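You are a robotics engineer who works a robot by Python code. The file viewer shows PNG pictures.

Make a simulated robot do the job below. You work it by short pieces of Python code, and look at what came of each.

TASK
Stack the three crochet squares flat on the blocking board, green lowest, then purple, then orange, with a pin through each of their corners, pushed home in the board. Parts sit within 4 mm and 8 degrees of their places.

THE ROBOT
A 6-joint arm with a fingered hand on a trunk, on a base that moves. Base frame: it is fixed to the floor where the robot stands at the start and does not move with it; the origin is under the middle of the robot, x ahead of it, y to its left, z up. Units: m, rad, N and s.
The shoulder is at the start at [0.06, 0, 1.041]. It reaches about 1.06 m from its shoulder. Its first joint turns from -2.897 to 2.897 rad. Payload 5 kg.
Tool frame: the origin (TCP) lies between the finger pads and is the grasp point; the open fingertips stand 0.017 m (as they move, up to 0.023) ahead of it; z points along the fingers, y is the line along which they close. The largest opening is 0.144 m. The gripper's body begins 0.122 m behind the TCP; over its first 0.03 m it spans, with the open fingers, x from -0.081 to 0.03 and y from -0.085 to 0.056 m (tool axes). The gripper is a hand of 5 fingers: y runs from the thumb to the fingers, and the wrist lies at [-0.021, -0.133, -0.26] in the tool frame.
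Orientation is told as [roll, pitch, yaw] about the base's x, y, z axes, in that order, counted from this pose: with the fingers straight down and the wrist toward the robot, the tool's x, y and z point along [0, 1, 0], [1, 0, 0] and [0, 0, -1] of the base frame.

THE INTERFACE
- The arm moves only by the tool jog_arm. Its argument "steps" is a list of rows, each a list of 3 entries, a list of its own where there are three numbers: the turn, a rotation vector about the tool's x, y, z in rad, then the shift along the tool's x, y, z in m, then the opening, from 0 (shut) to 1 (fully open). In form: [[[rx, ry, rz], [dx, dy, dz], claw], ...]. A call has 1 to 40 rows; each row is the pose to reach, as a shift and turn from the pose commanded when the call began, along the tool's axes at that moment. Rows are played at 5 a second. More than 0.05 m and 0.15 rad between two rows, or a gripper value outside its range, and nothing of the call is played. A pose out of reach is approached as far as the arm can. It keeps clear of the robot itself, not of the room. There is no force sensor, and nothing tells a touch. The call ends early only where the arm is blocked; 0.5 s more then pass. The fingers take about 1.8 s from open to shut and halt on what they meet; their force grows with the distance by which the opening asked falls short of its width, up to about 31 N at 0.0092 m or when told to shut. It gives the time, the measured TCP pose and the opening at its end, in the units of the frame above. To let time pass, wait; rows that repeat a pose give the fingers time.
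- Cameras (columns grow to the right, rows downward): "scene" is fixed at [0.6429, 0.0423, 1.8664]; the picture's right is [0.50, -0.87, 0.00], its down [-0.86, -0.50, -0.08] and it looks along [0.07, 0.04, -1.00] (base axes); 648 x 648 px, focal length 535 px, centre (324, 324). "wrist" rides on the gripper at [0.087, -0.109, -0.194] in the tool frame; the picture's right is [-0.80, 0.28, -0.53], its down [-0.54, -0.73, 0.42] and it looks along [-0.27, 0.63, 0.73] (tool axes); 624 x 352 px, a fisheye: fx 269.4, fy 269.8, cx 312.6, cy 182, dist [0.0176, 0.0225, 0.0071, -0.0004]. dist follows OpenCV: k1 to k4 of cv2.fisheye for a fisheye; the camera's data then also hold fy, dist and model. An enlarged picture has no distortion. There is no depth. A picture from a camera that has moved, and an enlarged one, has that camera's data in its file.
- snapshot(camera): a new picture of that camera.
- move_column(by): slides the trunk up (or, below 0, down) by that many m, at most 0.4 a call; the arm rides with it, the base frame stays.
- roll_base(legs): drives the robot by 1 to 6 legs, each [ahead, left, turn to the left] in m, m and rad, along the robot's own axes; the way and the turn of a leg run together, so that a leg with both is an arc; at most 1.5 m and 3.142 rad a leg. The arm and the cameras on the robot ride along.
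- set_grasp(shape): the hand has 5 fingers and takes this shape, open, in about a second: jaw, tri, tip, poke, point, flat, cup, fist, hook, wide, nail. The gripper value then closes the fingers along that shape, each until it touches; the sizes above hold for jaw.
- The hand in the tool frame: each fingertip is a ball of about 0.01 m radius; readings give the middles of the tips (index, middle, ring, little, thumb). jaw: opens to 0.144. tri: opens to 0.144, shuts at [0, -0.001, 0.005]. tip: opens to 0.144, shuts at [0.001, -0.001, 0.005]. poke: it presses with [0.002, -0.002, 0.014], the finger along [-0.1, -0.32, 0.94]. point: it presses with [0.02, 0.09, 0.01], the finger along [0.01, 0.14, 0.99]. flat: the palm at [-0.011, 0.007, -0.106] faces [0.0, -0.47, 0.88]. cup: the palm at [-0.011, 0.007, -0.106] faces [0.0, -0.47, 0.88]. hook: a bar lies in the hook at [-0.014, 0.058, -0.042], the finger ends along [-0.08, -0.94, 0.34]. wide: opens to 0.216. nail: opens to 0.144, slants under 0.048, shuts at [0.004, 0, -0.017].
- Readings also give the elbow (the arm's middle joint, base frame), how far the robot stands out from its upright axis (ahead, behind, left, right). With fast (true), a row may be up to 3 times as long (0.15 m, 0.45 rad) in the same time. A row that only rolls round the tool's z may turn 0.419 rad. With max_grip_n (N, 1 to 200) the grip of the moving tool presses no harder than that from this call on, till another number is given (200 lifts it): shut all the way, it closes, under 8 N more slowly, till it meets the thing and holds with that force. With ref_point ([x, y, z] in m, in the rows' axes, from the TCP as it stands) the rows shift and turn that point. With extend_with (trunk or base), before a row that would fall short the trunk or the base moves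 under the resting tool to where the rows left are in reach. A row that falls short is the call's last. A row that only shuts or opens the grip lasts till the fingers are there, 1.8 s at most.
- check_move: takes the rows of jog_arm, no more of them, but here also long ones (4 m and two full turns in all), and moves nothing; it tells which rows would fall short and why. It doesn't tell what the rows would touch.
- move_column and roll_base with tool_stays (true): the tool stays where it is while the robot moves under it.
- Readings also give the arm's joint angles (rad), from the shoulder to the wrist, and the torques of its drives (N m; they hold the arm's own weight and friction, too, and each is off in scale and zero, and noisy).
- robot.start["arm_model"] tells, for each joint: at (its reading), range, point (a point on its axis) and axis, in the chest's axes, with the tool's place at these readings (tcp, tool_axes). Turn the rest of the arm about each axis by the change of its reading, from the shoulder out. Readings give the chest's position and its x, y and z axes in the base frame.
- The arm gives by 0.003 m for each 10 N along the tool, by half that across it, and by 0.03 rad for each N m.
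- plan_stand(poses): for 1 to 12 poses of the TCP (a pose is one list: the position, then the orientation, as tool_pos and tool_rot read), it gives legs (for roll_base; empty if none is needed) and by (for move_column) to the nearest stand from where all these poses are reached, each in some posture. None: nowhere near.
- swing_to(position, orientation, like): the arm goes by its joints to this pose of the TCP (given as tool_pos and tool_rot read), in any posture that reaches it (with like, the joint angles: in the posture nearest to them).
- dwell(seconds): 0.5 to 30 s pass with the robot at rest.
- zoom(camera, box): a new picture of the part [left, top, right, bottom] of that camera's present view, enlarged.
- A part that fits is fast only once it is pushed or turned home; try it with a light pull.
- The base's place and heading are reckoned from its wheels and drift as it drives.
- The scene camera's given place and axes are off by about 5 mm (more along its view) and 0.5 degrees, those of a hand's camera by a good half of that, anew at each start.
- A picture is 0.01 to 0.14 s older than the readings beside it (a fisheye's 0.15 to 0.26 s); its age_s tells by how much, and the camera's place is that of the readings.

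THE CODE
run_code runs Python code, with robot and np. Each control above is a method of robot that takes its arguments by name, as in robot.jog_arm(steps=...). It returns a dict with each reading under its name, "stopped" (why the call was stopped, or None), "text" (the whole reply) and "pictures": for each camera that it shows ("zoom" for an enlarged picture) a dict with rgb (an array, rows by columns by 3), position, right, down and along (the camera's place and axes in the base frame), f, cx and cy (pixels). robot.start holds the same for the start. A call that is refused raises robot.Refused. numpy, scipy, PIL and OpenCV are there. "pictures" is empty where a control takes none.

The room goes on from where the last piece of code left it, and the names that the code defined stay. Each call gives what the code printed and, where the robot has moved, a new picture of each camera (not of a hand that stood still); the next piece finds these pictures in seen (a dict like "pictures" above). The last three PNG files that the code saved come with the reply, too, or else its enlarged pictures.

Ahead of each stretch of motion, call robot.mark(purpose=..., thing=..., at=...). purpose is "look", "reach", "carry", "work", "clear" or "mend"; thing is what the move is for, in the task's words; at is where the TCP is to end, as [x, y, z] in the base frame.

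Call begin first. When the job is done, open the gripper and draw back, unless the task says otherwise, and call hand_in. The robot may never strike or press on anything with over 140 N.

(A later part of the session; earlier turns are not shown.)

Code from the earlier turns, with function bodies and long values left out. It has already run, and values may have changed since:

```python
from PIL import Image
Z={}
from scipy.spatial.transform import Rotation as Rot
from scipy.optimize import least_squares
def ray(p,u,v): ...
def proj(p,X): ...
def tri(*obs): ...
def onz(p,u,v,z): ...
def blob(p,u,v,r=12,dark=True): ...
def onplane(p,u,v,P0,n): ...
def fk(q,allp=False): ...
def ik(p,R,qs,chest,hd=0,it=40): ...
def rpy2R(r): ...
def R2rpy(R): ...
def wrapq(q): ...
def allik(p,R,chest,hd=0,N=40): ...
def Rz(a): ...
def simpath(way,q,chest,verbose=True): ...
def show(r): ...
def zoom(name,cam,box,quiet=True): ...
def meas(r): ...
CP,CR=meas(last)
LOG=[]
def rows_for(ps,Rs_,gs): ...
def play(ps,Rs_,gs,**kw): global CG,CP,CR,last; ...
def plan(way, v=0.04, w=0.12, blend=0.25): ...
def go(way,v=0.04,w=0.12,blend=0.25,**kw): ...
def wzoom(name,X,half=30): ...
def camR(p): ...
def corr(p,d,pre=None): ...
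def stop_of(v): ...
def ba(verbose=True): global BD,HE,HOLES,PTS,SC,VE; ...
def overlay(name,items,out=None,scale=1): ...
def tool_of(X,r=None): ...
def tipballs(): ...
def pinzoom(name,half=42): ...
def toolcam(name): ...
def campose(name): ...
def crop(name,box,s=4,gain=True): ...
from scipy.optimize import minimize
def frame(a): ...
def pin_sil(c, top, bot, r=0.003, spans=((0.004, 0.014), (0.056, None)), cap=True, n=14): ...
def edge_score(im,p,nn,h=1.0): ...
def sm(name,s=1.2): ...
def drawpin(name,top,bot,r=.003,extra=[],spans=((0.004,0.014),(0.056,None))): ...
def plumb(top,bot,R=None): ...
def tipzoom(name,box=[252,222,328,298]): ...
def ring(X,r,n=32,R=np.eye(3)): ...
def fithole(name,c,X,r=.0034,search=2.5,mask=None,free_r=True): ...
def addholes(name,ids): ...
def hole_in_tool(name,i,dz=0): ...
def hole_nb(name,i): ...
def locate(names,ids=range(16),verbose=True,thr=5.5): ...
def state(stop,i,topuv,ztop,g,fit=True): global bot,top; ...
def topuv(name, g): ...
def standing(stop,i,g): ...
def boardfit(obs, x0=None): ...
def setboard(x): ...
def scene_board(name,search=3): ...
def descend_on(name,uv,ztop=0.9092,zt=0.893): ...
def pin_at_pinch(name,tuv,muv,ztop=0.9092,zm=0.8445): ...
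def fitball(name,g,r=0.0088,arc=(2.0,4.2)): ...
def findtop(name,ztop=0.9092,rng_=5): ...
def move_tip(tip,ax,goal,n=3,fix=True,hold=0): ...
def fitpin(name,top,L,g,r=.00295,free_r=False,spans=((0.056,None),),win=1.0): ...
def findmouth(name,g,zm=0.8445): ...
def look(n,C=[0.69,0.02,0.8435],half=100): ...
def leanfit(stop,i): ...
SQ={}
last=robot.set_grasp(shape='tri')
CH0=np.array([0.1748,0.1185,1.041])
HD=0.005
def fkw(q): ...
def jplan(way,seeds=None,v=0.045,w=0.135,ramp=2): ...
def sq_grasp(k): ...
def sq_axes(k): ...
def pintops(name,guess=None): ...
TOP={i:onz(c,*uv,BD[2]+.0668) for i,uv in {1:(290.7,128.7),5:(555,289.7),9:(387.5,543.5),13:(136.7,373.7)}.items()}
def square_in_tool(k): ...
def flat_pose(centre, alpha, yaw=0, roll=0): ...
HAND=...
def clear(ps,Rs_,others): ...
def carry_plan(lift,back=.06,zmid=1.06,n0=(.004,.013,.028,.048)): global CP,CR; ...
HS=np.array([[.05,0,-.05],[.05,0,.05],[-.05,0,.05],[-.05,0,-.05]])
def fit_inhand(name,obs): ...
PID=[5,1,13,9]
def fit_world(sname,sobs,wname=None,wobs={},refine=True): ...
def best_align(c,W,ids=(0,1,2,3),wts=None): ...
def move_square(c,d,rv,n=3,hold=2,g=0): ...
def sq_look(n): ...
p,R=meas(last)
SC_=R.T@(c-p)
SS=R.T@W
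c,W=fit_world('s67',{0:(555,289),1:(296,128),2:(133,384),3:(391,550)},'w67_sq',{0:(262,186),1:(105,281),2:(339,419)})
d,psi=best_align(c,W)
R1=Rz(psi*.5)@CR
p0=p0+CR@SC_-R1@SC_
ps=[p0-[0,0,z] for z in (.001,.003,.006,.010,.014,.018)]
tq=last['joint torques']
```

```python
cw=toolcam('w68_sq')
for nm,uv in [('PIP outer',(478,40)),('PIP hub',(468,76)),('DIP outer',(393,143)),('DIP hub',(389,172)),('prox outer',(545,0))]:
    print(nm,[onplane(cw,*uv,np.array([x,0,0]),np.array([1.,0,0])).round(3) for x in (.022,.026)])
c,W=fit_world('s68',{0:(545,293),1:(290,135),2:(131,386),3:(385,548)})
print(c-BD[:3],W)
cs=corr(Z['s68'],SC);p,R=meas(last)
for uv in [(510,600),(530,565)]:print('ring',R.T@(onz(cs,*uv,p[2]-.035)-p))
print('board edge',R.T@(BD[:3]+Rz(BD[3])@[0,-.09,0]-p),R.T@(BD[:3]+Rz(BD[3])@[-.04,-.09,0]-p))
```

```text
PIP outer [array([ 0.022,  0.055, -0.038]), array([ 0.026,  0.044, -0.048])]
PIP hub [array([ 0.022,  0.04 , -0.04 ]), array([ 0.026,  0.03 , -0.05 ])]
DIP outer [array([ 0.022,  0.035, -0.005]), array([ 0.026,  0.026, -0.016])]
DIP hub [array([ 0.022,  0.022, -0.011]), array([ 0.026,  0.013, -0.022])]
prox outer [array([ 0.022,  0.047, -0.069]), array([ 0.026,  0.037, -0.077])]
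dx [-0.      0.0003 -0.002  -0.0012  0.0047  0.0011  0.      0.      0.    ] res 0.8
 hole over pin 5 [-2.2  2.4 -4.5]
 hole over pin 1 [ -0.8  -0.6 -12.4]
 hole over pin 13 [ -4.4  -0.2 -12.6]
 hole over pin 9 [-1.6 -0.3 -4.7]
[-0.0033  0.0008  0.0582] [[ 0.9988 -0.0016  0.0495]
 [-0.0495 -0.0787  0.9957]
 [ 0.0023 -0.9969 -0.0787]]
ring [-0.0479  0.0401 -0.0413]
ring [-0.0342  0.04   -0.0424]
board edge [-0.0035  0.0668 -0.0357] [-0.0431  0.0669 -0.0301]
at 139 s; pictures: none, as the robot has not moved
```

```python
def lower_square(c,W,alpha=0.2,ztcp=0.887,n=4,bias=(0,0)):
    p,R=meas(last)
    Wt=Rz(BD[3])@np.array([[1,0,0],[0,0,-1],[0,1,0.]]).T@Rot.from_rotvec([-alpha,0,0]).as_matrix()
    Q=Rot.from_matrix(Wt@W.T);zc=ztcp+(Q.apply(R@SC_))[2]
    d=np.r_[BD[:2]+bias-c[:2],zc-(p+R@SC_)[2]];print('d',d,'rv',Q.as_rotvec())
    return move_square(c,d,Q.as_rotvec(),n=n,hold=0)
tq=last['joint torques']
r=lower_square(c,W,n=5,bias=(-.0007,0));print(tq,last['joint torques'])
sq_look(69)
```

```text
d [ 0.0026 -0.0008 -0.0247] rv [-0.1209  0.0097 -0.0244]
t 140.3 pos [ 0.691  -0.0517  0.8899] err mm [-1.2 -0.2  1.5] rot err [-0.0113  0.0027 -0.0079] w 0.0015 tips [0.0125, 0.0101, 0.0055] [0.0017, -0.0144, 0.0043]
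[0.26, -43.6, 0.4, -11.88, 1.01, 2.9, -0.05] [-0.39, -33.05, 0.05, -9.29, 0.16, 0.12, -0.01]
at 140 s; pictures: scene, wrist, w69_sq.png, s69.png
```

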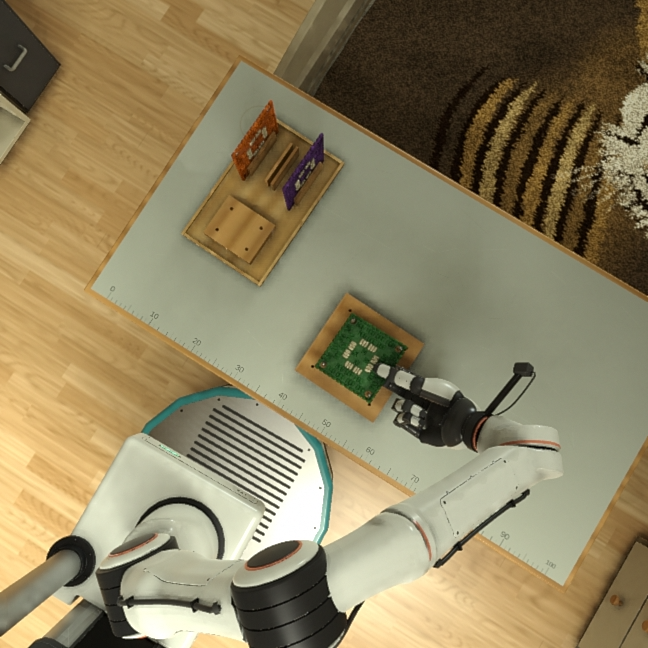

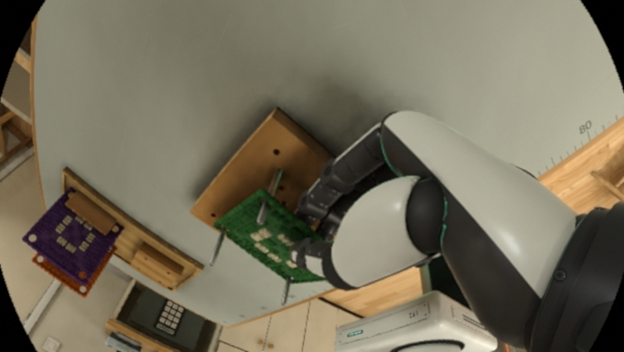

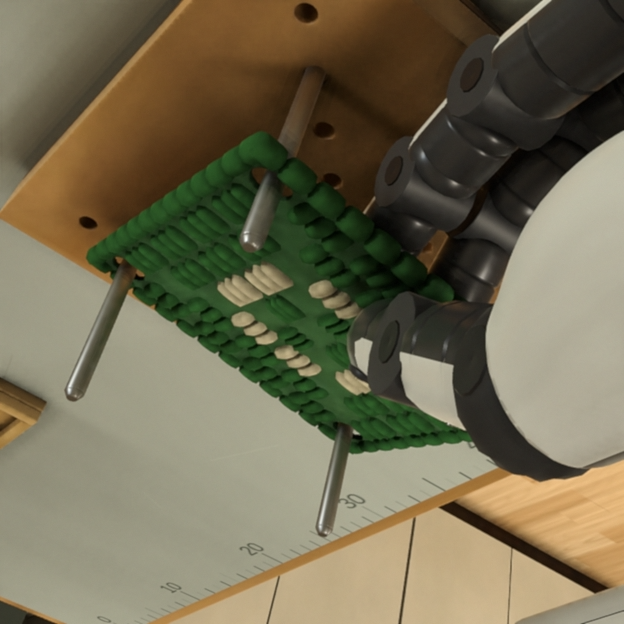

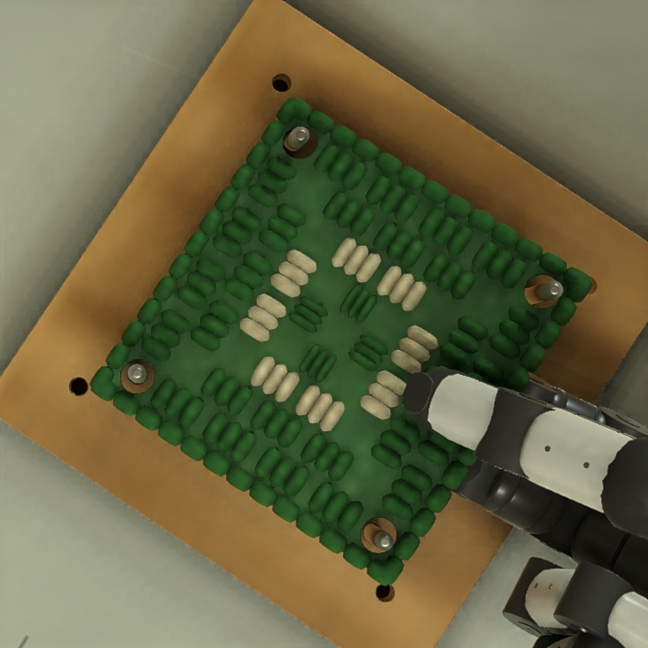

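```python
robot.mark(purpose='clear',thing='green square',at=[0.688,-0.10,0.90])
p0=CP+[0,0,.007]
r=play([p0,p0],[CR]*2,[0,0.07]);print(last['joint torques'])
sq_look(70)
```

```text
t 141.8 pos [ 0.6914 -0.0514  0.8958] err mm [-0.8  0.1  0.4] rot err [-0.0025  0.0001 -0.0027] w 0.0087 tips [0.0126, 0.0147, 0.0061] [0.0009, -0.0172, 0.0048]
[-0.21, -40.48, 0.24, -11.11, 0.6, 1.94, -0.04]
at 142 s; pictures: scene, wrist, w70_sq.png, s70.png
```

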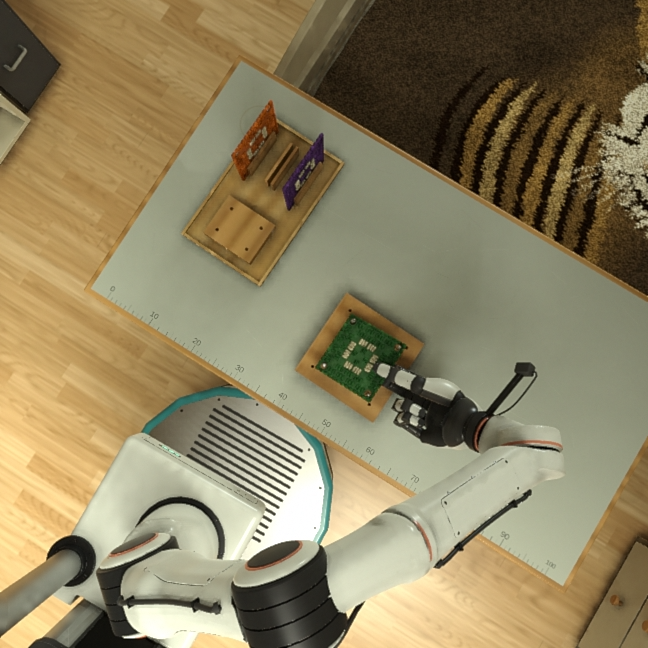

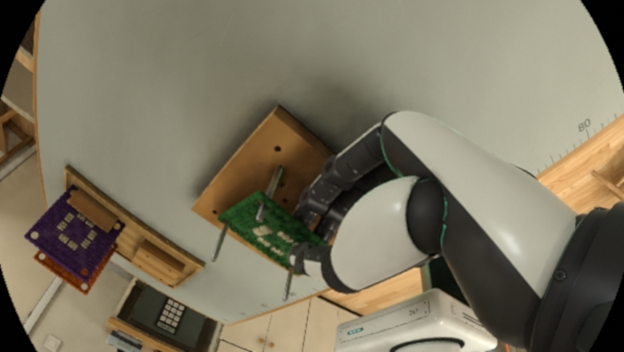

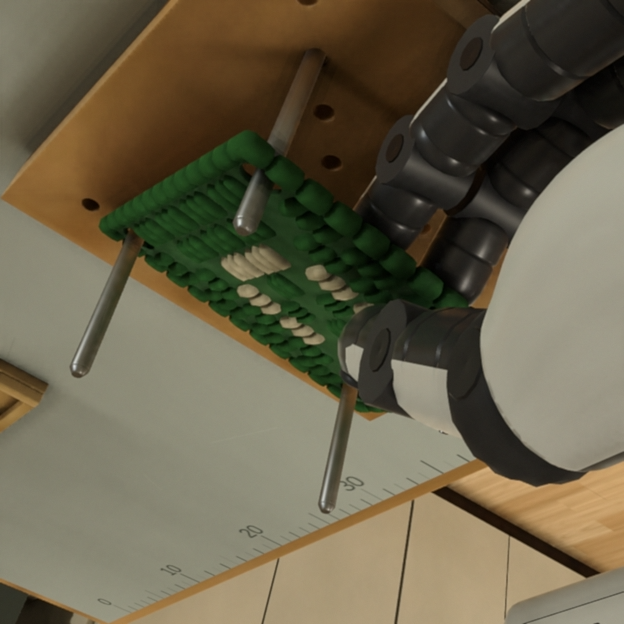

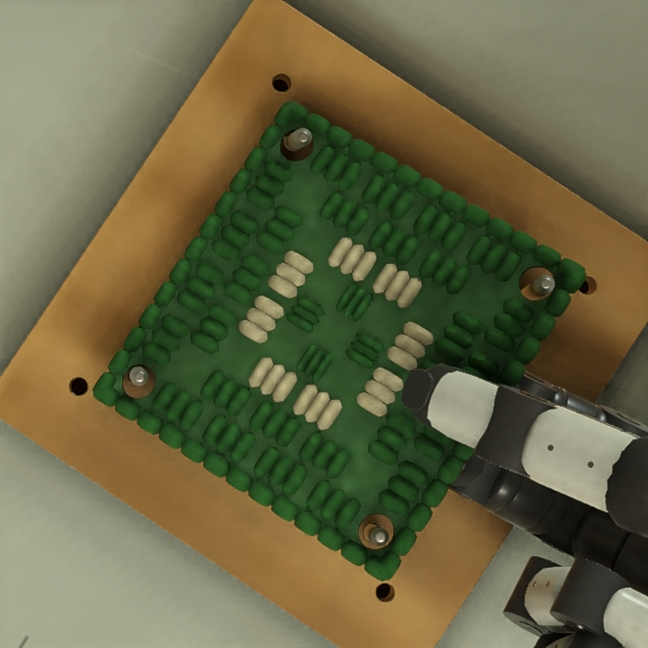

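```python
yb=Rz(BD[3])@np.array([0,1.,0]);p0=CP.copy()
ps=[p0-yb*a+[0,0,z] for a,z in [(.004,.001),(.010,.001),(.017,.001),(.024,.001),(.032,.001),(.042,.003),(.05,.008)]]
r=play(ps,[CR]*len(ps),[0.07]*len(ps));print(last['joint torques'])
sq_look(71)
```

```text
t 143.7 pos [ 0.6868 -0.1029  0.9026] err mm [-1.7 -1.6 -0.8] rot err [ 0.0005  0.     -0.0037] w 0.0087 tips [0.0126, 0.0147, 0.0061] [0.0001, -0.0159, 0.0046]
[-0.39, -42.73, 0.8, -12.16, 0.94, 2.67, -0.09]
at 144 s; pictures: scene, wrist, w71_sq.png, s71.png
```

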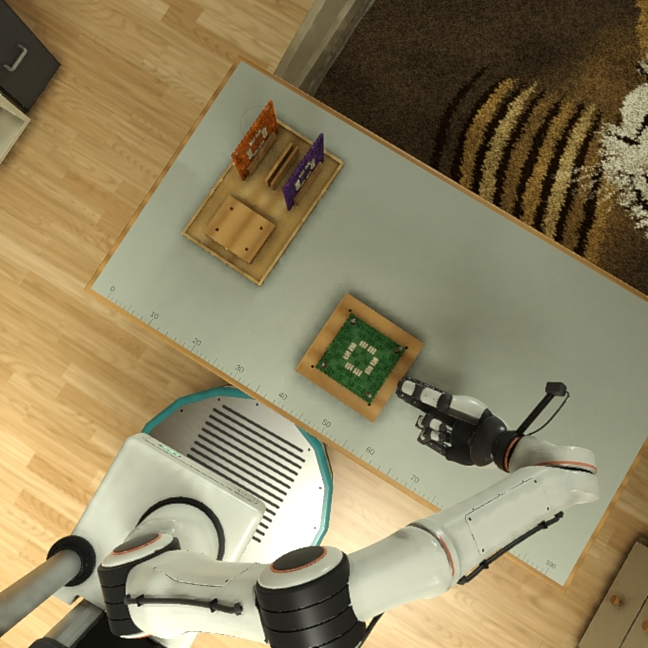

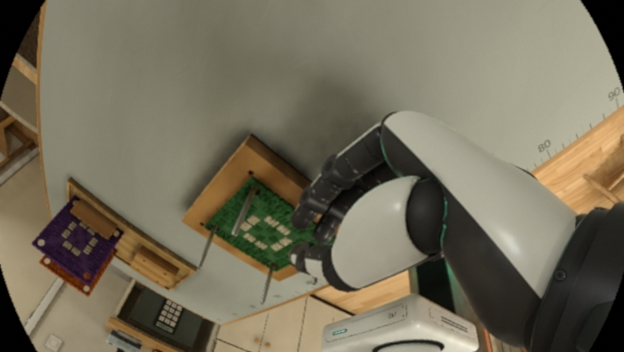

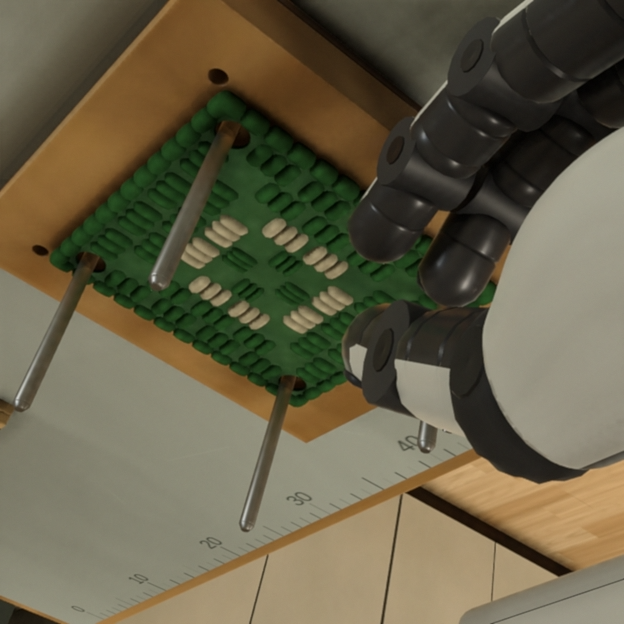

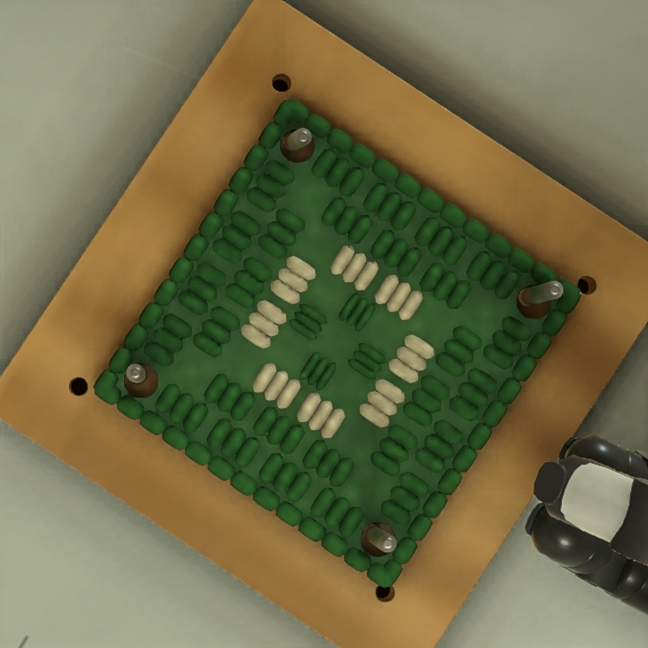

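```python
def lying(name,obs,z):
    cs=corr(Z[name],SC);P=[];Q=[]
    for j,uv in obs.items():
        X=onz(cs,*uv,z);P.append(X[:2]);Q.append(PTS[f'h{PID[j]}'][:2])
    P=np.array(P);Q=np.array(Q);a=P-P.mean(0);b=Q-Q.mean(0)
    print('centre offset mm',((P-Q).mean(0)*1e3).round(1),'turn deg',np.degrees(np.arctan2(np.cross(b,a).sum(),(a*b).sum())).round(2),'scale',(np.linalg.norm(a)/np.linalg.norm(b)).round(4))
def tops(name,obs):
    global TOP
    c=corr(Z[name],SC);TOP={i:onz(c,*uv,BD[2]+.0668) for i,uv in obs.items()}
    print({i:((TOP[i]-PTS[f'h{i}'])[:2]*1e3).round(1) for i in TOP})
lying('s71',{0:(533.5,302),1:(297.5,145),2:(141.5,381),3:(378,539)},BD[2]+.005)
tops('s71',{1:(303,135.5),5:(555.5,289),9:(388,543.5),13:(135.5,373.5)})
def reach_plan(k):
    pg,Rg=sq_grasp(k);q=ik(CP,CR,last['joint angles'],CH0,HD)[0]
    pu=CP+[0.003,0.005,.07];qu=ik(pu,CR,q,CH0,HD)[0]
    qh=ik(pg+[0,0,.075],Rg,[0,.7,0,1,.2,1.5,-2],CH0,HD)[0]
    qm=(qu+qh)/2;pm,Rm=fkw(qm);pm[2]=1.02
    return jplan([(pu,CR,.1),(pm,Rm,.17),(pg+[-.004,-.006,.07],Rg,.17),(pg+[0,0,.04],Rg,.17)],seeds=[qu,qm,qh,None],ramp=1)
ps,Rs_,gs,qs=reach_plan('purple')
HT=np.r_[HAND,[[.012,.032,.016],[-.012,.032,.016],[0,-.032,.015]]]
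for p_,R_ in zip(ps,Rs_):
    X=HT@R_.T+p_;print(p_.round(3),X[:,2].min().round(3),X[X[:,2].argmin()].round(3),np.linalg.norm(Rot.from_matrix(CR.T@R_).as_rotvec()).round(2))
```

```text
centre offset mm [-1.1 -2.1] turn deg 0.09 scale 0.9995
{1: array([-3.6, -2.2]), 5: array([ 0.4, -0.3]), 9: array([-0.5, -0.2]), 13: array([-0.3,  0. ])}
[ 0.687 -0.099  0.925] 0.882 [ 0.647 -0.152  0.882] 0.01
[ 0.69  -0.096  0.97 ] 0.926 [ 0.65  -0.148  0.926] 0.01
[ 0.704 -0.091  0.982] 0.937 [ 0.673 -0.147  0.937] 0.12
[ 0.716 -0.081  0.989] 0.942 [ 0.695 -0.141  0.942] 0.25
[ 0.727 -0.07   0.995] 0.947 [ 0.716 -0.132  0.947] 0.39
[ 0.737 -0.059  1.   ] 0.952 [ 0.737 -0.122  0.952] 0.52
[ 0.747 -0.047  1.004] 0.958 [ 0.757 -0.11   0.958] 0.65
[ 0.757 -0.035  1.008] 0.963 [ 0.777 -0.097  0.963] 0.78
[ 0.766 -0.023  1.011] 0.969 [ 0.796 -0.083  0.969] 0.92
[ 0.775 -0.011  1.014] 0.975 [ 0.814 -0.067  0.975] 1.05
[0.784 0.002 1.017] 0.98 [0.794 0.006 0.98 ] 1.18
[0.793 0.016 1.018] 0.983 [0.806 0.02  0.983] 1.32
[0.802 0.029 1.02 ] 0.985 [0.817 0.035 0.985] 1.45
[0.811 0.043 1.02 ] 0.987 [0.828 0.05  0.987] 1.58
[0.82  0.057 1.02 ] 0.988 [0.838 0.067 0.988] 1.72
[0.829 0.072 1.019] 0.989 [0.849 0.083 0.989] 1.85
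[0.838 0.086 1.018] 0.99 [0.859 0.1   0.99 ] 1.98
[0.848 0.101 1.017] 0.99 [0.869 0.117 0.99 ] 2.12
[0.858 0.117 1.017] 0.991 [0.88  0.135 0.991] 2.25
[0.868 0.133 1.016] 0.992 [0.89  0.153 0.992] 2.38
[0.879 0.15  1.015] 0.993 [0.9   0.172 0.993] 2.51
[0.89  0.168 1.015] 0.995 [0.911 0.193 0.995] 2.65
[0.901 0.187 1.015] 0.996 [0.921 0.214 0.996] 2.78
[0.913 0.208 1.015] 0.997 [0.932 0.236 0.997] 2.91
[0.926 0.23  1.014] 0.997 [0.92  0.263 0.997] 3.05
[0.945 0.252 1.001] 0.984 [0.937 0.285 0.984] 3.13
[0.945 0.255 0.979] 0.962 [0.937 0.287 0.962] 3.14
at 144 s; pictures: none, as the robot has not moved
```

```python
zoom('s72','scene',[0,0,648,648])
print(np.round(np.array(ps),3))
```

```text
[[ 0.687 -0.099  0.925]
 [ 0.69  -0.096  0.97 ]
 [ 0.704 -0.091  0.982]
 [ 0.716 -0.081  0.989]
 [ 0.727 -0.07   0.995]
 [ 0.737 -0.059  1.   ]
 [ 0.747 -0.047  1.004]
 [ 0.757 -0.035  1.008]
 [ 0.766 -0.023  1.011]
 [ 0.775 -0.011  1.014]
 [ 0.784  0.002  1.017]
 [ 0.793  0.016  1.018]
 [ 0.802  0.029  1.02 ]
 [ 0.811  0.043  1.02 ]
 [ 0.82   0.057  1.02 ]
 [ 0.829  0.072  1.019]
 [ 0.838  0.086  1.018]
 [ 0.848  0.101  1.017]
 [ 0.858  0.117  1.017]
 [ 0.868  0.133  1.016]
 [ 0.879  0.15   1.015]
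 [ 0.89   0.168  1.015]
 [ 0.901  0.187  1.015]
 [ 0.913  0.208  1.015]
 [ 0.926  0.23   1.014]
 [ 0.945  0.252  1.001]
 [ 0.945  0.255  0.979]]
at 144 s; pictures: s72.png
```

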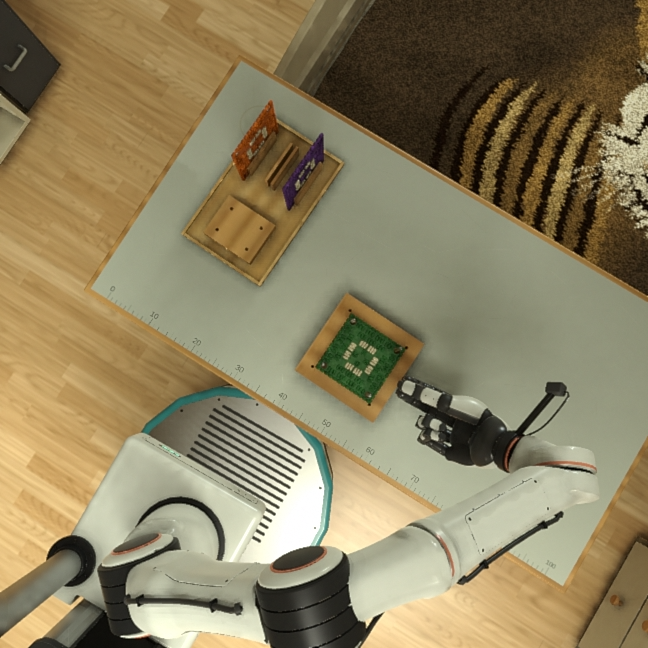

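```python
def rows_for(ps,Rs_,gs):
    out=[];prev=np.zeros(3)
    for p,R,g in zip(ps,Rs_,gs):
        rv=Rot.from_matrix(CR.T@R).as_rotvec();n=np.linalg.norm(rv)
        if n>1e-6:
            alt=rv*(1-2*np.pi/n)
            if np.linalg.norm(alt-prev)<np.linalg.norm(rv-prev):rv=alt
        prev=rv
        out.append([rv.tolist(),(CR.T@(np.array(p)-CP)).tolist(),float(g)])
    return out
rw=rows_for(ps,Rs_,gs)
rv=np.array([r[0] for r in rw]);print(np.linalg.norm(rv,axis=1).round(2),np.linalg.norm(np.diff(rv,axis=0),axis=1).round(3))
print(robot.check_move(steps=rw)['text'])
pg,Rg=sq_grasp('purple')
robot.mark(purpose='reach',thing='purple square',at=pg.tolist())
try:
    play(ps+[ps[-1]],Rs_+[Rs_[-1]],gs+[gs[-1]])
except robot.Refused as e:
    print('refused',e)
    play(ps[:14],Rs_[:14],gs[:14]);play(ps[14:]+[ps[-1]],Rs_[14:]+[Rs_[-1]],gs[14:]+[gs[-1]])
wzoom('w73_sq',pg+[0,0,-.02],85)
print(last['joint angles'])
```

```text
[0.01 0.01 0.12 0.25 0.39 0.52 0.65 0.78 0.92 1.05 1.18 1.32 1.45 1.58 1.72 1.85 1.98 2.12 2.25 2.38 2.51 2.65 2.78 2.91 3.05 3.15 3.15] [0.004 0.129 0.133 0.133 0.133 0.133 0.133 0.133 0.133 0.133 0.133 0.133 0.133 0.133 0.133 0.133 0.133 0.133 0.133 0.133 0.133 0.133 0.133 0.134
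 0.113 0.012]
every row is in reach
fingertips at the last pose, as now bent (base frame): [[0.933, 0.271, 0.971], [0.958, 0.268, 0.975], [0.969, 0.245, 1.065], [0.984, 0.24, 1.074], [0.944, 0.239, 0.974]]
t 150.2 pos [0.9427 0.2536 0.9785] err mm [-2.2 -1.2 -0.5] rot err [-0.0001 -0.002   0.0038] w 0.0217 tips [0.0133, 0.0216, 0.006] [-0.0014, -0.0226, 0.005]
[0.0, 0.775, 0.0, 0.951, 0.204, 1.553, -2.136]
at 150 s; pictures: scene, wrist, w73_sq.png
```

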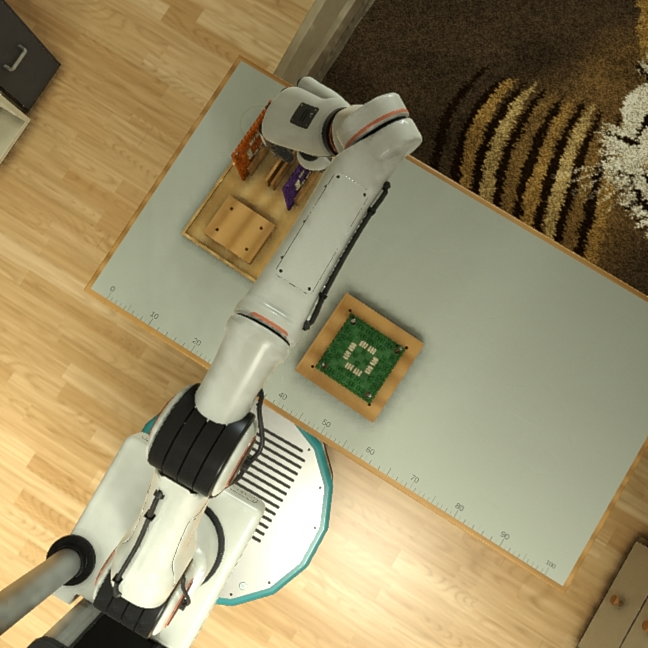

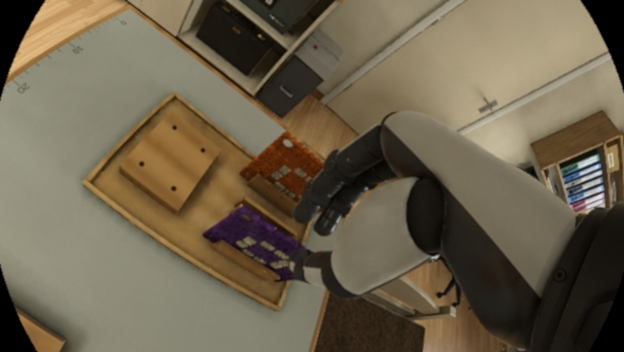

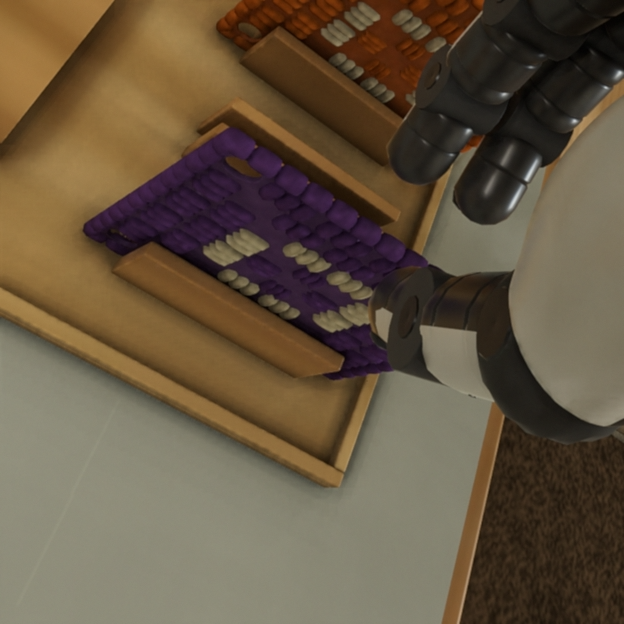

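```python
print(HS,PID)
from PIL import ImageDraw
def overlay_sq(name,k,out):
    c=corr(Z[name],HE);e,n=sq_axes(k);im=Image.fromarray(Z[name]['rgb']).convert('RGB');d=ImageDraw.Draw(im)
    T=SQ[k][0]
    for X in [T+e*a for a in np.linspace(-.0625,.0625,11)]+[T-e*.0625-[0,0,z] for z in np.linspace(0,.12,7)]:
        u,v=proj(c,X)[0];d.ellipse([u-2,v-2,u+2,v+2],fill=(0,255,255))
    for a in(-.05,.05):
        for z in(.0087,.1087):
            u,v=proj(c,T+e*a-[0,0,z])[0];d.ellipse([u-3,v-3,u+3,v+3],fill=(255,0,0))
    im.save(out)
overlay_sq('w73_sq','purple','ov.png')
```

```text
[[ 0.05  0.   -0.05]
 [ 0.05  0.    0.05]
 [-0.05  0.    0.05]
 [-0.05  0.   -0.05]] [5, 1, 13, 9]
at 150 s; pictures: ov.png
```

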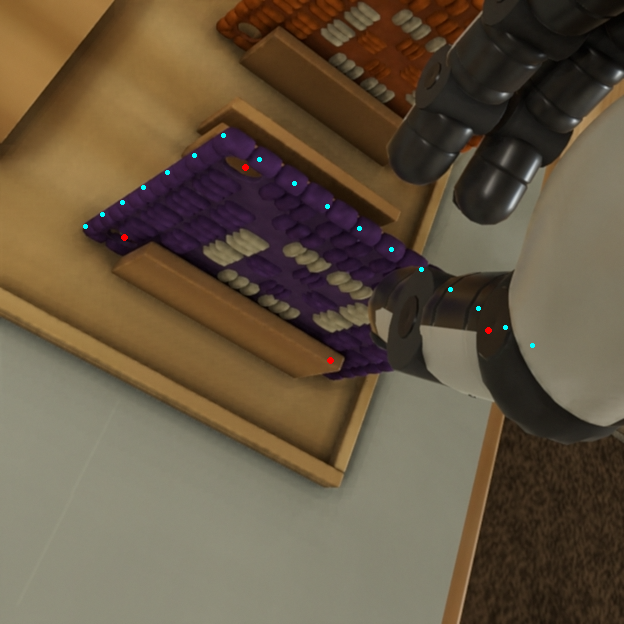

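```python
goal=pg+[.001,-.0003,0]
robot.mark(purpose='reach',thing='purple square',at=goal.tolist())
play(*plan([(goal+[0,0,.028],Rg,.17),(goal,Rg,.17)],v=0.014))
p,R=meas(last);print((p-pg)*1e3)
if np.linalg.norm((p-pg)[:2])<.0035:
    play([CP]*2,[CR]*2,[0,0],max_grip_n=16)
    print(last['fingertips'],last['joint torques'] if 'joint torques' in last else last.keys())
wzoom('w74_sq',pg+[0,0,-.03],85)
```

```text
t 151.5 pos [0.9454 0.2535 0.9384] err mm [-0.5 -1.  -0.6] rot err [-0.0021 -0.0018  0.0038] w 0.0217 tips [0.0133, 0.0216, 0.006] [-0.0014, -0.0226, 0.005]
[ 0.5013 -1.2722 -0.6   ]
t 153.2 pos [0.9456 0.2538 0.9383] err mm [-0.3 -0.7 -0.7] rot err [-0.0019  0.0011  0.0018] w 0.0001 tips [0.0132, 0.01, 0.0057] [0.0003, -0.0117, 0.0035]
[[0.0132, 0.01, 0.0057], [-0.0117, 0.0108, 0.0049], [-0.0354, -0.0093, -0.0886], [-0.0512, -0.0091, -0.0956], [0.0003, -0.0117, 0.0035]] [0.53, -51.53, 0.43, -15.85, 1.35, 0.98, -0.06]
at 153 s; pictures: scene, wrist, w74_sq.png
```

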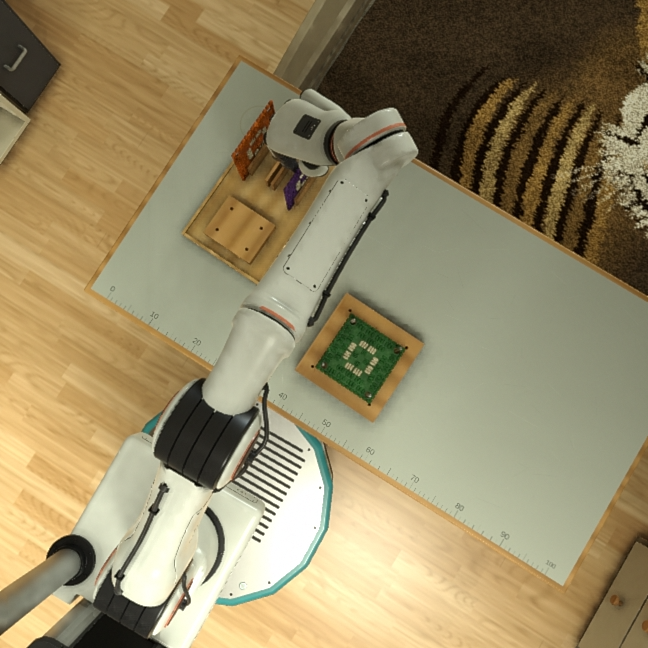

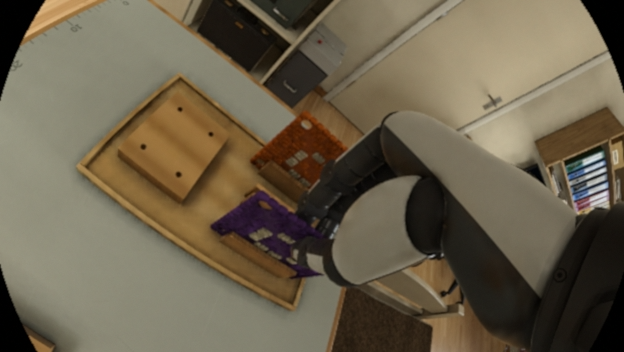

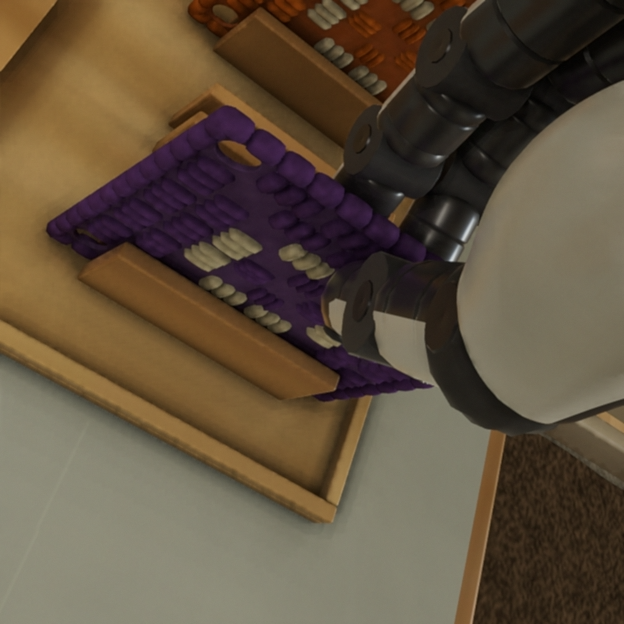

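```python
for L in LOG[-16:]:
    print(L['clock'],np.round(L['tool_pos'],4),L['grip_width'],L['fingertips'][0],L['fingertips'][1],L['fingertips'][4],L['joint torques'])
SCg,SSg=SC_.copy(),SS.copy()
SC_,SS=square_in_tool('purple');print(SC_,SS,SCg,SSg)
pf,Rf=flat_pose([BD[0]-.0015,BD[1]+.001,0.935],0.1)
for lift,back,zm in [(.10,.03,1.04),(.11,.05,1.04)]:
    ps,Rs_,gs,qs=carry_plan(lift,back=back,zmid=zm)
    print(len(ps));
    for p,cl in zip(ps,clear(ps,Rs_,['orange'])):print(np.round(p,3),cl)
```

```text
111.1 [0.7438 0.0426 0.9222] 0.0 [0.0027, 0.0023, 0.0047] [-0.0127, -0.0049, -0.0674] [0.0096, -0.0041, -0.0577] [0.12, -22.37, 0.4, -12.06, -1.04, 1.08, -0.08]
112.4 [0.7433 0.044  0.9279] 0.0 [0.0037, 0.0012, 0.0059] [-0.0127, -0.0049, -0.0674] [0.0096, -0.0041, -0.0577] [0.19, -23.98, 0.73, -13.01, -1.41, 1.07, 0.05]
114.8 [0.7734 0.0905 1.009 ] 0.0 [0.0037, 0.0012, 0.0059] [-0.0127, -0.0049, -0.0674] [0.0096, -0.0041, -0.0577] [0.49, -25.4, 0.23, -16.59, -1.01, -1.36, -0.04]
124.8 [0.9444 0.3108 0.9837] 0.0255 [0.0124, 0.0214, 0.0058] [-0.0122, 0.0215, 0.0048] [0.0002, -0.0215, 0.0035] [0.26, -51.2, 0.41, -16.0, 1.61, 0.89, 0.05]
126.3 [0.9492 0.3103 0.9391] 0.0243 [0.0134, 0.0218, 0.0058] [-0.0135, 0.0198, 0.0055] [-0.0003, -0.0228, 0.0041] [-1.39, -49.16, 0.35, -15.07, 1.66, 1.01, 0.01]
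128.0 [0.9493 0.3106 0.9381] 0.0035 [0.0125, 0.0101, 0.0055] [-0.0118, 0.0106, 0.0051] [0.0002, -0.0126, 0.0047] [0.2, -52.44, 0.21, -15.89, 1.49, 0.88, 0.0]
131.1 [0.8457 0.2001 1.1035] 0.0033 [0.0125, 0.0101, 0.0055] [-0.0118, 0.0106, 0.0051] [0.0002, -0.0126, 0.0047] [-0.29, -44.11, 0.64, -15.99, 1.46, 1.54, -0.08]
136.2 [ 0.6924 -0.0517  0.9383] 0.0033 [0.0125, 0.0101, 0.0055] [-0.0118, 0.0106, 0.0051] [0.0002, -0.0126, 0.0047] [-0.31, -42.39, 0.59, -11.87, 1.02, 2.84, -0.07]
137.3 [ 0.6898 -0.0535  0.9244] 0.0033 [0.0125, 0.0101, 0.0055] [-0.0118, 0.0106, 0.0051] [0.0002, -0.0126, 0.0047] [0.13, -43.39, 0.52, -11.67, 1.07, 2.8, -0.01]
138.9 [ 0.69   -0.0524  0.9059] 0.003 [0.0125, 0.0101, 0.0055] [-0.0118, 0.0106, 0.0051] [0.0002, -0.0126, 0.0047] [0.26, -43.6, 0.4, -11.88, 1.01, 2.9, -0.05]
140.3 [ 0.691  -0.0517  0.8899] 0.0015 [0.0125, 0.0101, 0.0055] [-0.0123, 0.0071, 0.0049] [0.0017, -0.0144, 0.0043] [-0.39, -33.05, 0.05, -9.29, 0.16, 0.12, -0.01]
141.8 [ 0.6914 -0.0514  0.8958] 0.0087 [0.0126, 0.0147, 0.0061] [-0.0128, 0.0118, 0.0038] [0.0009, -0.0172, 0.0048] [-0.21, -40.48, 0.24, -11.11, 0.6, 1.94, -0.04]
143.7 [ 0.6868 -0.1029  0.9026] 0.0087 [0.0126, 0.0147, 0.0061] [-0.0121, 0.0144, 0.005] [0.0001, -0.0159, 0.0046] [-0.39, -42.73, 0.8, -12.16, 0.94, 2.67, -0.09]
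150.2 [0.9427 0.2536 0.9785] 0.0217 [0.0133, 0.0216, 0.006] [-0.012, 0.0222, 0.0057] [-0.0014, -0.0226, 0.005] [0.03, -50.39, 0.49, -16.33, 1.54, 1.27, 0.03]
151.5 [0.9454 0.2535 0.9384] 0.0217 [0.0133, 0.0216, 0.006] [-0.012, 0.0222, 0.0057] [-0.0014, -0.0226, 0.005] [-0.28, -50.92, 0.55, -15.66, 1.58, 1.16, 0.07]
153.2 [0.9456 0.2538 0.9383] 0.0001 [0.0132, 0.01, 0.0057] [-0.0117, 0.0108, 0.0049] [0.0003, -0.0117, 0.0035] [0.53, -51.53, 0.43, -15.85, 1.35, 0.98, -0.06]
[ 0.0064 -0.001   0.0471] [[ 0.9929 -0.002   0.1187]
 [ 0.0018  1.      0.002 ]
 [-0.1187 -0.0018  0.9929]] [ 0.0048 -0.0022  0.0477] [[ 0.9928  0.0149  0.1188]
 [-0.0122  0.9997 -0.0233]
 [-0.1191  0.0216  0.9926]]
31
[0.946 0.254 0.943] (np.float64(0.062), np.float64(0.832), np.float64(0.988))
[0.946 0.254 0.952] (np.float64(0.067), np.float64(0.841), np.float64(0.997))
[0.946 0.254 0.967] (np.float64(0.077), np.float64(0.856), np.float64(1.012))
[0.946 0.254 0.987] (np.float64(0.093), np.float64(0.876), np.float64(1.032))
[0.938 0.256 1.008] (np.float64(0.106), np.float64(0.897), np.float64(1.053))
[0.913 0.256 1.038] (np.float64(0.108), np.float64(0.927), np.float64(1.082))
[0.899 0.236 1.037] (np.float64(0.128), np.float64(0.92), np.float64(1.077))
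[0.888 0.216 1.037] (np.float64(0.147), np.float64(0.917), np.float64(1.073))
[0.879 0.196 1.038] (np.float64(0.167), np.float64(0.914), np.float64(1.069))
[0.869 0.178 1.038] (np.float64(0.184), np.float64(0.914), np.float64(1.064))
[0.858 0.161 1.039] (np.float64(0.198), np.float64(0.914), np.float64(1.06))
[0.846 0.145 1.04 ] (np.float64(0.211), np.float64(0.915), np.float64(1.054))
[0.835 0.13  1.041] (np.float64(0.222), np.float64(0.917), np.float64(1.049))
[0.823 0.116 1.042] (np.float64(0.233), np.float64(0.921), np.float64(1.043))
[0.812 0.103 1.043] (np.float64(0.241), np.float64(0.925), np.float64(1.036))
[0.801 0.091 1.043] (np.float64(0.249), np.float64(0.929), np.float64(1.03))
[0.791 0.079 1.043] (np.float64(0.255), np.float64(0.934), np.float64(1.023))
[0.781 0.067 1.042] (np.float64(0.26), np.float64(0.939), np.float64(1.015))
[0.773 0.056 1.039] (np.float64(0.264), np.float64(0.944), np.float64(1.007))
[0.765 0.044 1.037] (np.float64(0.268), np.float64(0.949), np.float64(0.999))
[0.757 0.033 1.034] (np.float64(0.272), np.float64(0.953), np.float64(0.992))
[0.75  0.021 1.03 ] (np.float64(0.276), np.float64(0.958), np.float64(0.984))
[0.742 0.01  1.026] (np.float64(0.281), np.float64(0.963), np.float64(0.977))
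[ 0.735 -0.001  1.022] (np.float64(0.287), np.float64(0.967), np.float64(0.97))
[ 0.727 -0.012  1.017] (np.float64(0.294), np.float64(0.971), np.float64(0.964))
[ 0.72  -0.023  1.012] (np.float64(0.303), np.float64(0.974), np.float64(0.958))
[ 0.712 -0.033  1.007] (np.float64(0.313), np.float64(0.977), np.float64(0.952))
[ 0.703 -0.043  1.   ] (np.float64(0.324), np.float64(0.979), np.float64(0.947))
[ 0.693 -0.051  0.993] (np.float64(0.335), np.float64(0.979), np.float64(0.941))
[ 0.687 -0.05   0.961] (np.float64(0.336), np.float64(0.951), np.float64(0.911))
[ 0.689 -0.051  0.939] (np.float64(0.337), np.float64(0.929), np.float64(0.888))
32
[0.946 0.254 0.943] (np.float64(0.062), np.float64(0.832), np.float64(0.988))
[0.946 0.254 0.952] (np.float64(0.067), np.float64(0.841), np.float64(0.997))
[0.946 0.254 0.967] (np.float64(0.077), np.float64(0.856), np.float64(1.012))
[0.946 0.254 0.987] (np.float64(0.093), np.float64(0.876), np.float64(1.032))
[0.935 0.256 1.006] (np.float64(0.106), np.float64(0.895), np.float64(1.051))
[0.909 0.258 1.041] (np.float64(0.106), np.float64(0.929), np.float64(1.086))
[0.887 0.247 1.046] (np.float64(0.118), np.float64(0.932), np.float64(1.089))
[0.877 0.228 1.046] (np.float64(0.139), np.float64(0.928), np.float64(1.084))
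[0.867 0.209 1.047] (np.float64(0.159), np.float64(0.925), np.float64(1.08))
[0.857 0.191 1.048] (np.float64(0.178), np.float64(0.924), np.float64(1.077))
[0.848 0.174 1.049] (np.float64(0.196), np.float64(0.924), np.float64(1.072))
[0.838 0.158 1.049] (np.float64(0.212), np.float64(0.924), np.float64(1.067))
[0.828 0.143 1.049] (np.float64(0.223), np.float64(0.924), np.float64(1.06))
[0.817 0.129 1.048] (np.float64(0.233), np.float64(0.925), np.float64(1.053))
[0.807 0.116 1.047] (np.float64(0.242), np.float64(0.926), np.float64(1.045))
[0.797 0.104 1.046] (np.float64(0.25), np.float64(0.929), np.float64(1.037))
[0.787 0.092 1.044] (np.float64(0.256), np.float64(0.932), np.float64(1.029))
[0.778 0.08  1.043] (np.float64(0.261), np.float64(0.936), np.float64(1.021))
[0.769 0.069 1.041] (np.float64(0.265), np.float64(0.941), np.float64(1.013))
[0.762 0.058 1.039] (np.float64(0.268), np.float64(0.946), np.float64(1.006))
[0.755 0.046 1.037] (np.float64(0.271), np.float64(0.951), np.float64(0.998))
[0.748 0.035 1.034] (np.float64(0.274), np.float64(0.956), np.float64(0.992))
[0.742 0.023 1.032] (np.float64(0.278), np.float64(0.961), np.float64(0.985))
[0.735 0.012 1.028] (np.float64(0.283), np.float64(0.966), np.float64(0.979))
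[0.729 0.    1.025] (np.float64(0.288), np.float64(0.97), np.float64(0.973))
[ 0.723 -0.011  1.02 ] (np.float64(0.295), np.float64(0.974), np.float64(0.967))
[ 0.716 -0.022  1.015] (np.float64(0.304), np.float64(0.978), np.float64(0.961))
[ 0.709 -0.033  1.01 ] (np.float64(0.314), np.float64(0.98), np.float64(0.956))
[ 0.701 -0.043  1.003] (np.float64(0.325), np.float64(0.982), np.float64(0.95))
[ 0.693 -0.051  0.994] (np.float64(0.336), np.float64(0.981), np.float64(0.943))
[ 0.687 -0.05   0.96 ] (np.float64(0.336), np.float64(0.95), np.float64(0.91))
[ 0.689 -0.051  0.939] (np.float64(0.337), np.float64(0.929), np.float64(0.888))
at 153 s; pictures: none, as the robot has not moved
```

```python
SC_=np.array([.0060,-.0016,.0474]);SS=Rot.from_matrix([SS,SSg]).mean().as_matrix()
pf,Rf=flat_pose([BD[0]-.0015,BD[1]-.0005,0.931],0.1)
ps,Rs_,gs,qs=carry_plan(.12,back=.05,zmid=1.055)
cl=clear(ps,Rs_,['orange'])
G_=np.array([[a,0,b] for a in np.linspace(-.063,.063,9) for b in np.linspace(-.063,.063,9)])
dp=[min(np.linalg.norm((G_@SS.T+SC_)@R.T+p-TOP[i],axis=1).min() for i in TOP) for p,R in zip(ps,Rs_)]
print(len(ps),np.round(dp,3),min(c[0] for c in cl),[round(c[1],3) for c in cl])
ps+= [ps[-1]]*2;Rs_+=[Rs_[-1]]*2;gs+=[0,0]
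rw=rows_for(ps,Rs_,gs);print(np.linalg.norm(np.diff([r[0] for r in rw],axis=0),axis=1).max(),np.linalg.norm(np.diff([r[1] for r in rw],axis=0),axis=1).max())
ck=robot.check_move(steps=rw)['text'];print(ck)
if ck.startswith('every row') and min(dp)>.012 and min(dp[:-5])>.028:
    robot.mark(purpose='carry',thing='purple square',at=pf.tolist())
    play(ps,Rs_,gs);print(last['joint torques'],last['joint angles'])
    sq_look(75)
```

```text
32 [0.258 0.258 0.258 0.258 0.255 0.247 0.233 0.217 0.203 0.185 0.165 0.141 0.116 0.095 0.08  0.071 0.069 0.071 0.076 0.071 0.068 0.067 0.068 0.069
 0.071 0.073 0.074 0.074 0.073 0.069 0.038 0.016] 0.062 [np.float64(0.832), np.float64(0.841), np.float64(0.856), np.float64(0.876), np.float64(0.895), np.float64(0.932), np.float64(0.943), np.float64(0.938), np.float64(0.935), np.float64(0.933), np.float64(0.933), np.float64(0.934), np.float64(0.935), np.float64(0.937), np.float64(0.939), np.float64(0.943), np.float64(0.947), np.float64(0.951), np.float64(0.956), np.float64(0.96), np.float64(0.964), np.float64(0.967), np.float64(0.971), np.float64(0.974), np.float64(0.977), np.float64(0.979), np.float64(0.98), np.float64(0.981), np.float64(0.98), np.float64(0.978), np.float64(0.946), np.float64(0.925)]
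0.13430110572257953 0.04407443032567237
every row is in reach
fingertips at the last pose, as now bent (base frame): [[0.702, -0.048, 0.923], [0.677, -0.05, 0.923], [0.658, -0.141, 0.953], [0.643, -0.15, 0.954], [0.689, -0.048, 0.946]]
t 161.0 pos [ 0.6888 -0.0517  0.9341] err mm [-0.8  1.3 -0.6] rot err [-0.002   0.0007  0.0017] w 0.0011 tips [0.0132, 0.01, 0.0057] [0.0003, -0.0117, 0.0035]
[-0.43, -42.55, 0.59, -11.83, 1.1, 2.88, -0.08] [0.752, 0.665, 0.0, 1.504, -0.127, 1.981, -0.021]
at 161 s; pictures: scene, wrist, w75_sq.png, s75.png
```

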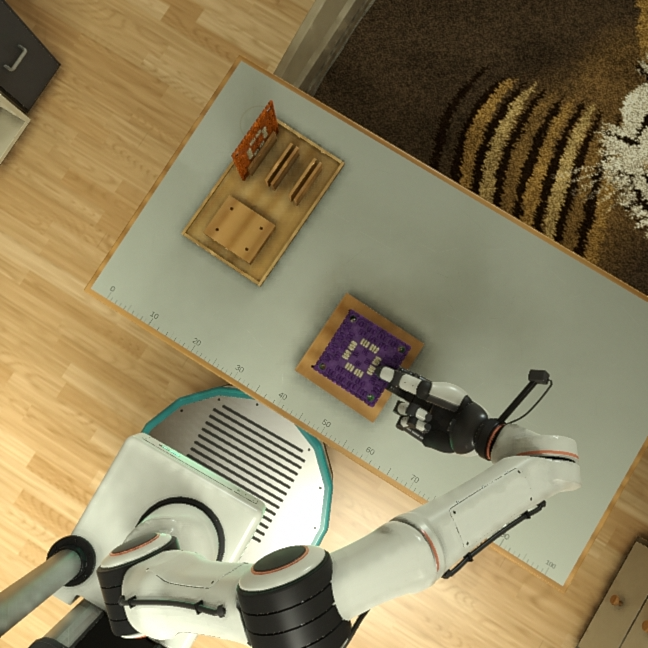

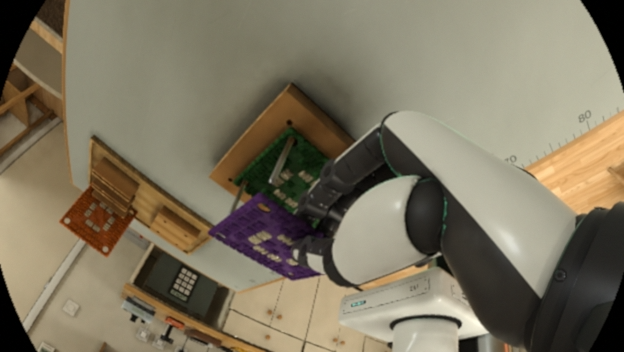

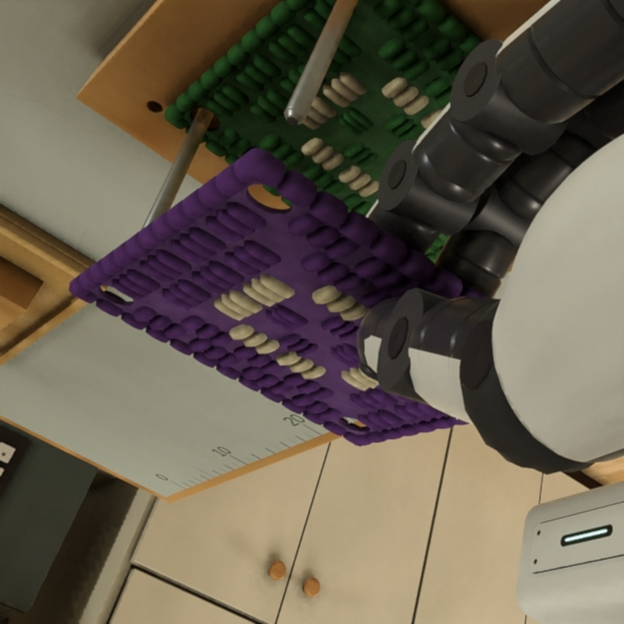

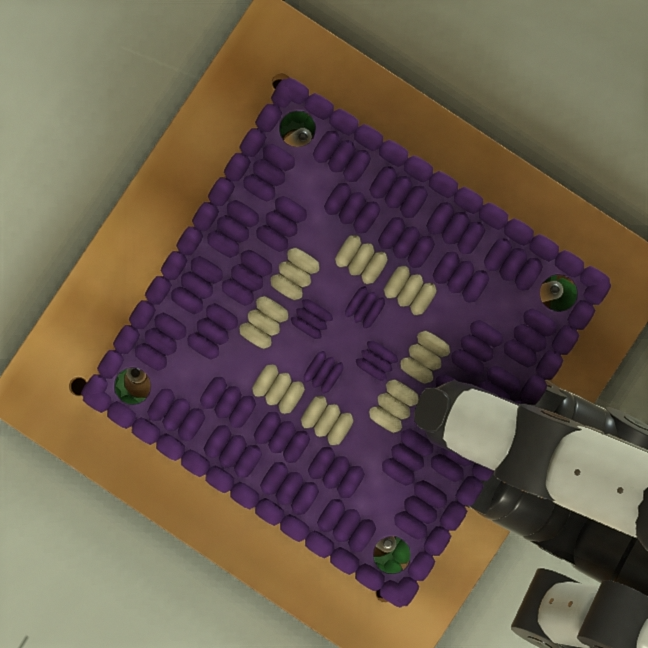

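```python
tops('s75',{1:(303.5,135.5),5:(556,290),9:(388,544),13:(136,373.5)})
c,W=fit_world('s75',{0:(559,293),1:(297,129),2:(133,386),3:(392,555)},'w75_sq',{0:(269,197),1:(116,295),2:(355,424)})
d,psi=best_align(c,W)
p,R=meas(last);print(R.T@(c-p),R.T@W,W)
```

```text
{1: array([-3.5, -2.3]), 5: array([ 0.2, -0.6]), 9: array([-0.6, -0.3]), 13: array([-0.2, -0.1])}
dx [-0.0014 -0.0011  0.0004  0.0107 -0.0365  0.0167 -0.0003 -0.0005 -0.0008] res 0.9
 hole over pin 5 [-3.2  1.4 27.1]
 hole over pin 1 [-1.   2.8 18.2]
 hole over pin 13 [-4.3 -1.2 14.7]
 hole over pin 9 [-2.4 -0.7 23.6]
align [ 2.13 -0.94 -1.55] residual mm [1.9 2.1 2.  1.3]
[ 0.0045 -0.0019  0.0463] [[ 0.9934  0.0449  0.1056]
 [-0.0426  0.9988 -0.0236]
 [-0.1065  0.019   0.9941]] [[ 0.9978  0.0301  0.0585]
 [-0.0555 -0.0907  0.9943]
 [ 0.0353 -0.9954 -0.0888]]
at 161 s; pictures: none, as the robot has not moved
```

```python
SC_=R.T@(c-p);SS=R.T@W
robot.mark(purpose='carry',thing='purple square',at=(CP+d+[0,0,-.0105]).tolist())
move_square(c,d*.85+[0,0,-.0105],[0,.028,psi*.9]);print(last['joint torques'])
sq_look(76)
```

```text
t 162.1 pos [ 0.6906 -0.0533  0.9235] err mm [-0.2  0.5 -0.8] rot err [ 0.0008 -0.0002 -0.0029] w 0.0011 tips [0.0132, 0.01, 0.0057] [0.0003, -0.0117, 0.0035]
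[-0.34, -42.78, 0.33, -11.74, 1.07, 2.88, -0.07]
at 162 s; pictures: scene, wrist, w76_sq.png, s76.png
```

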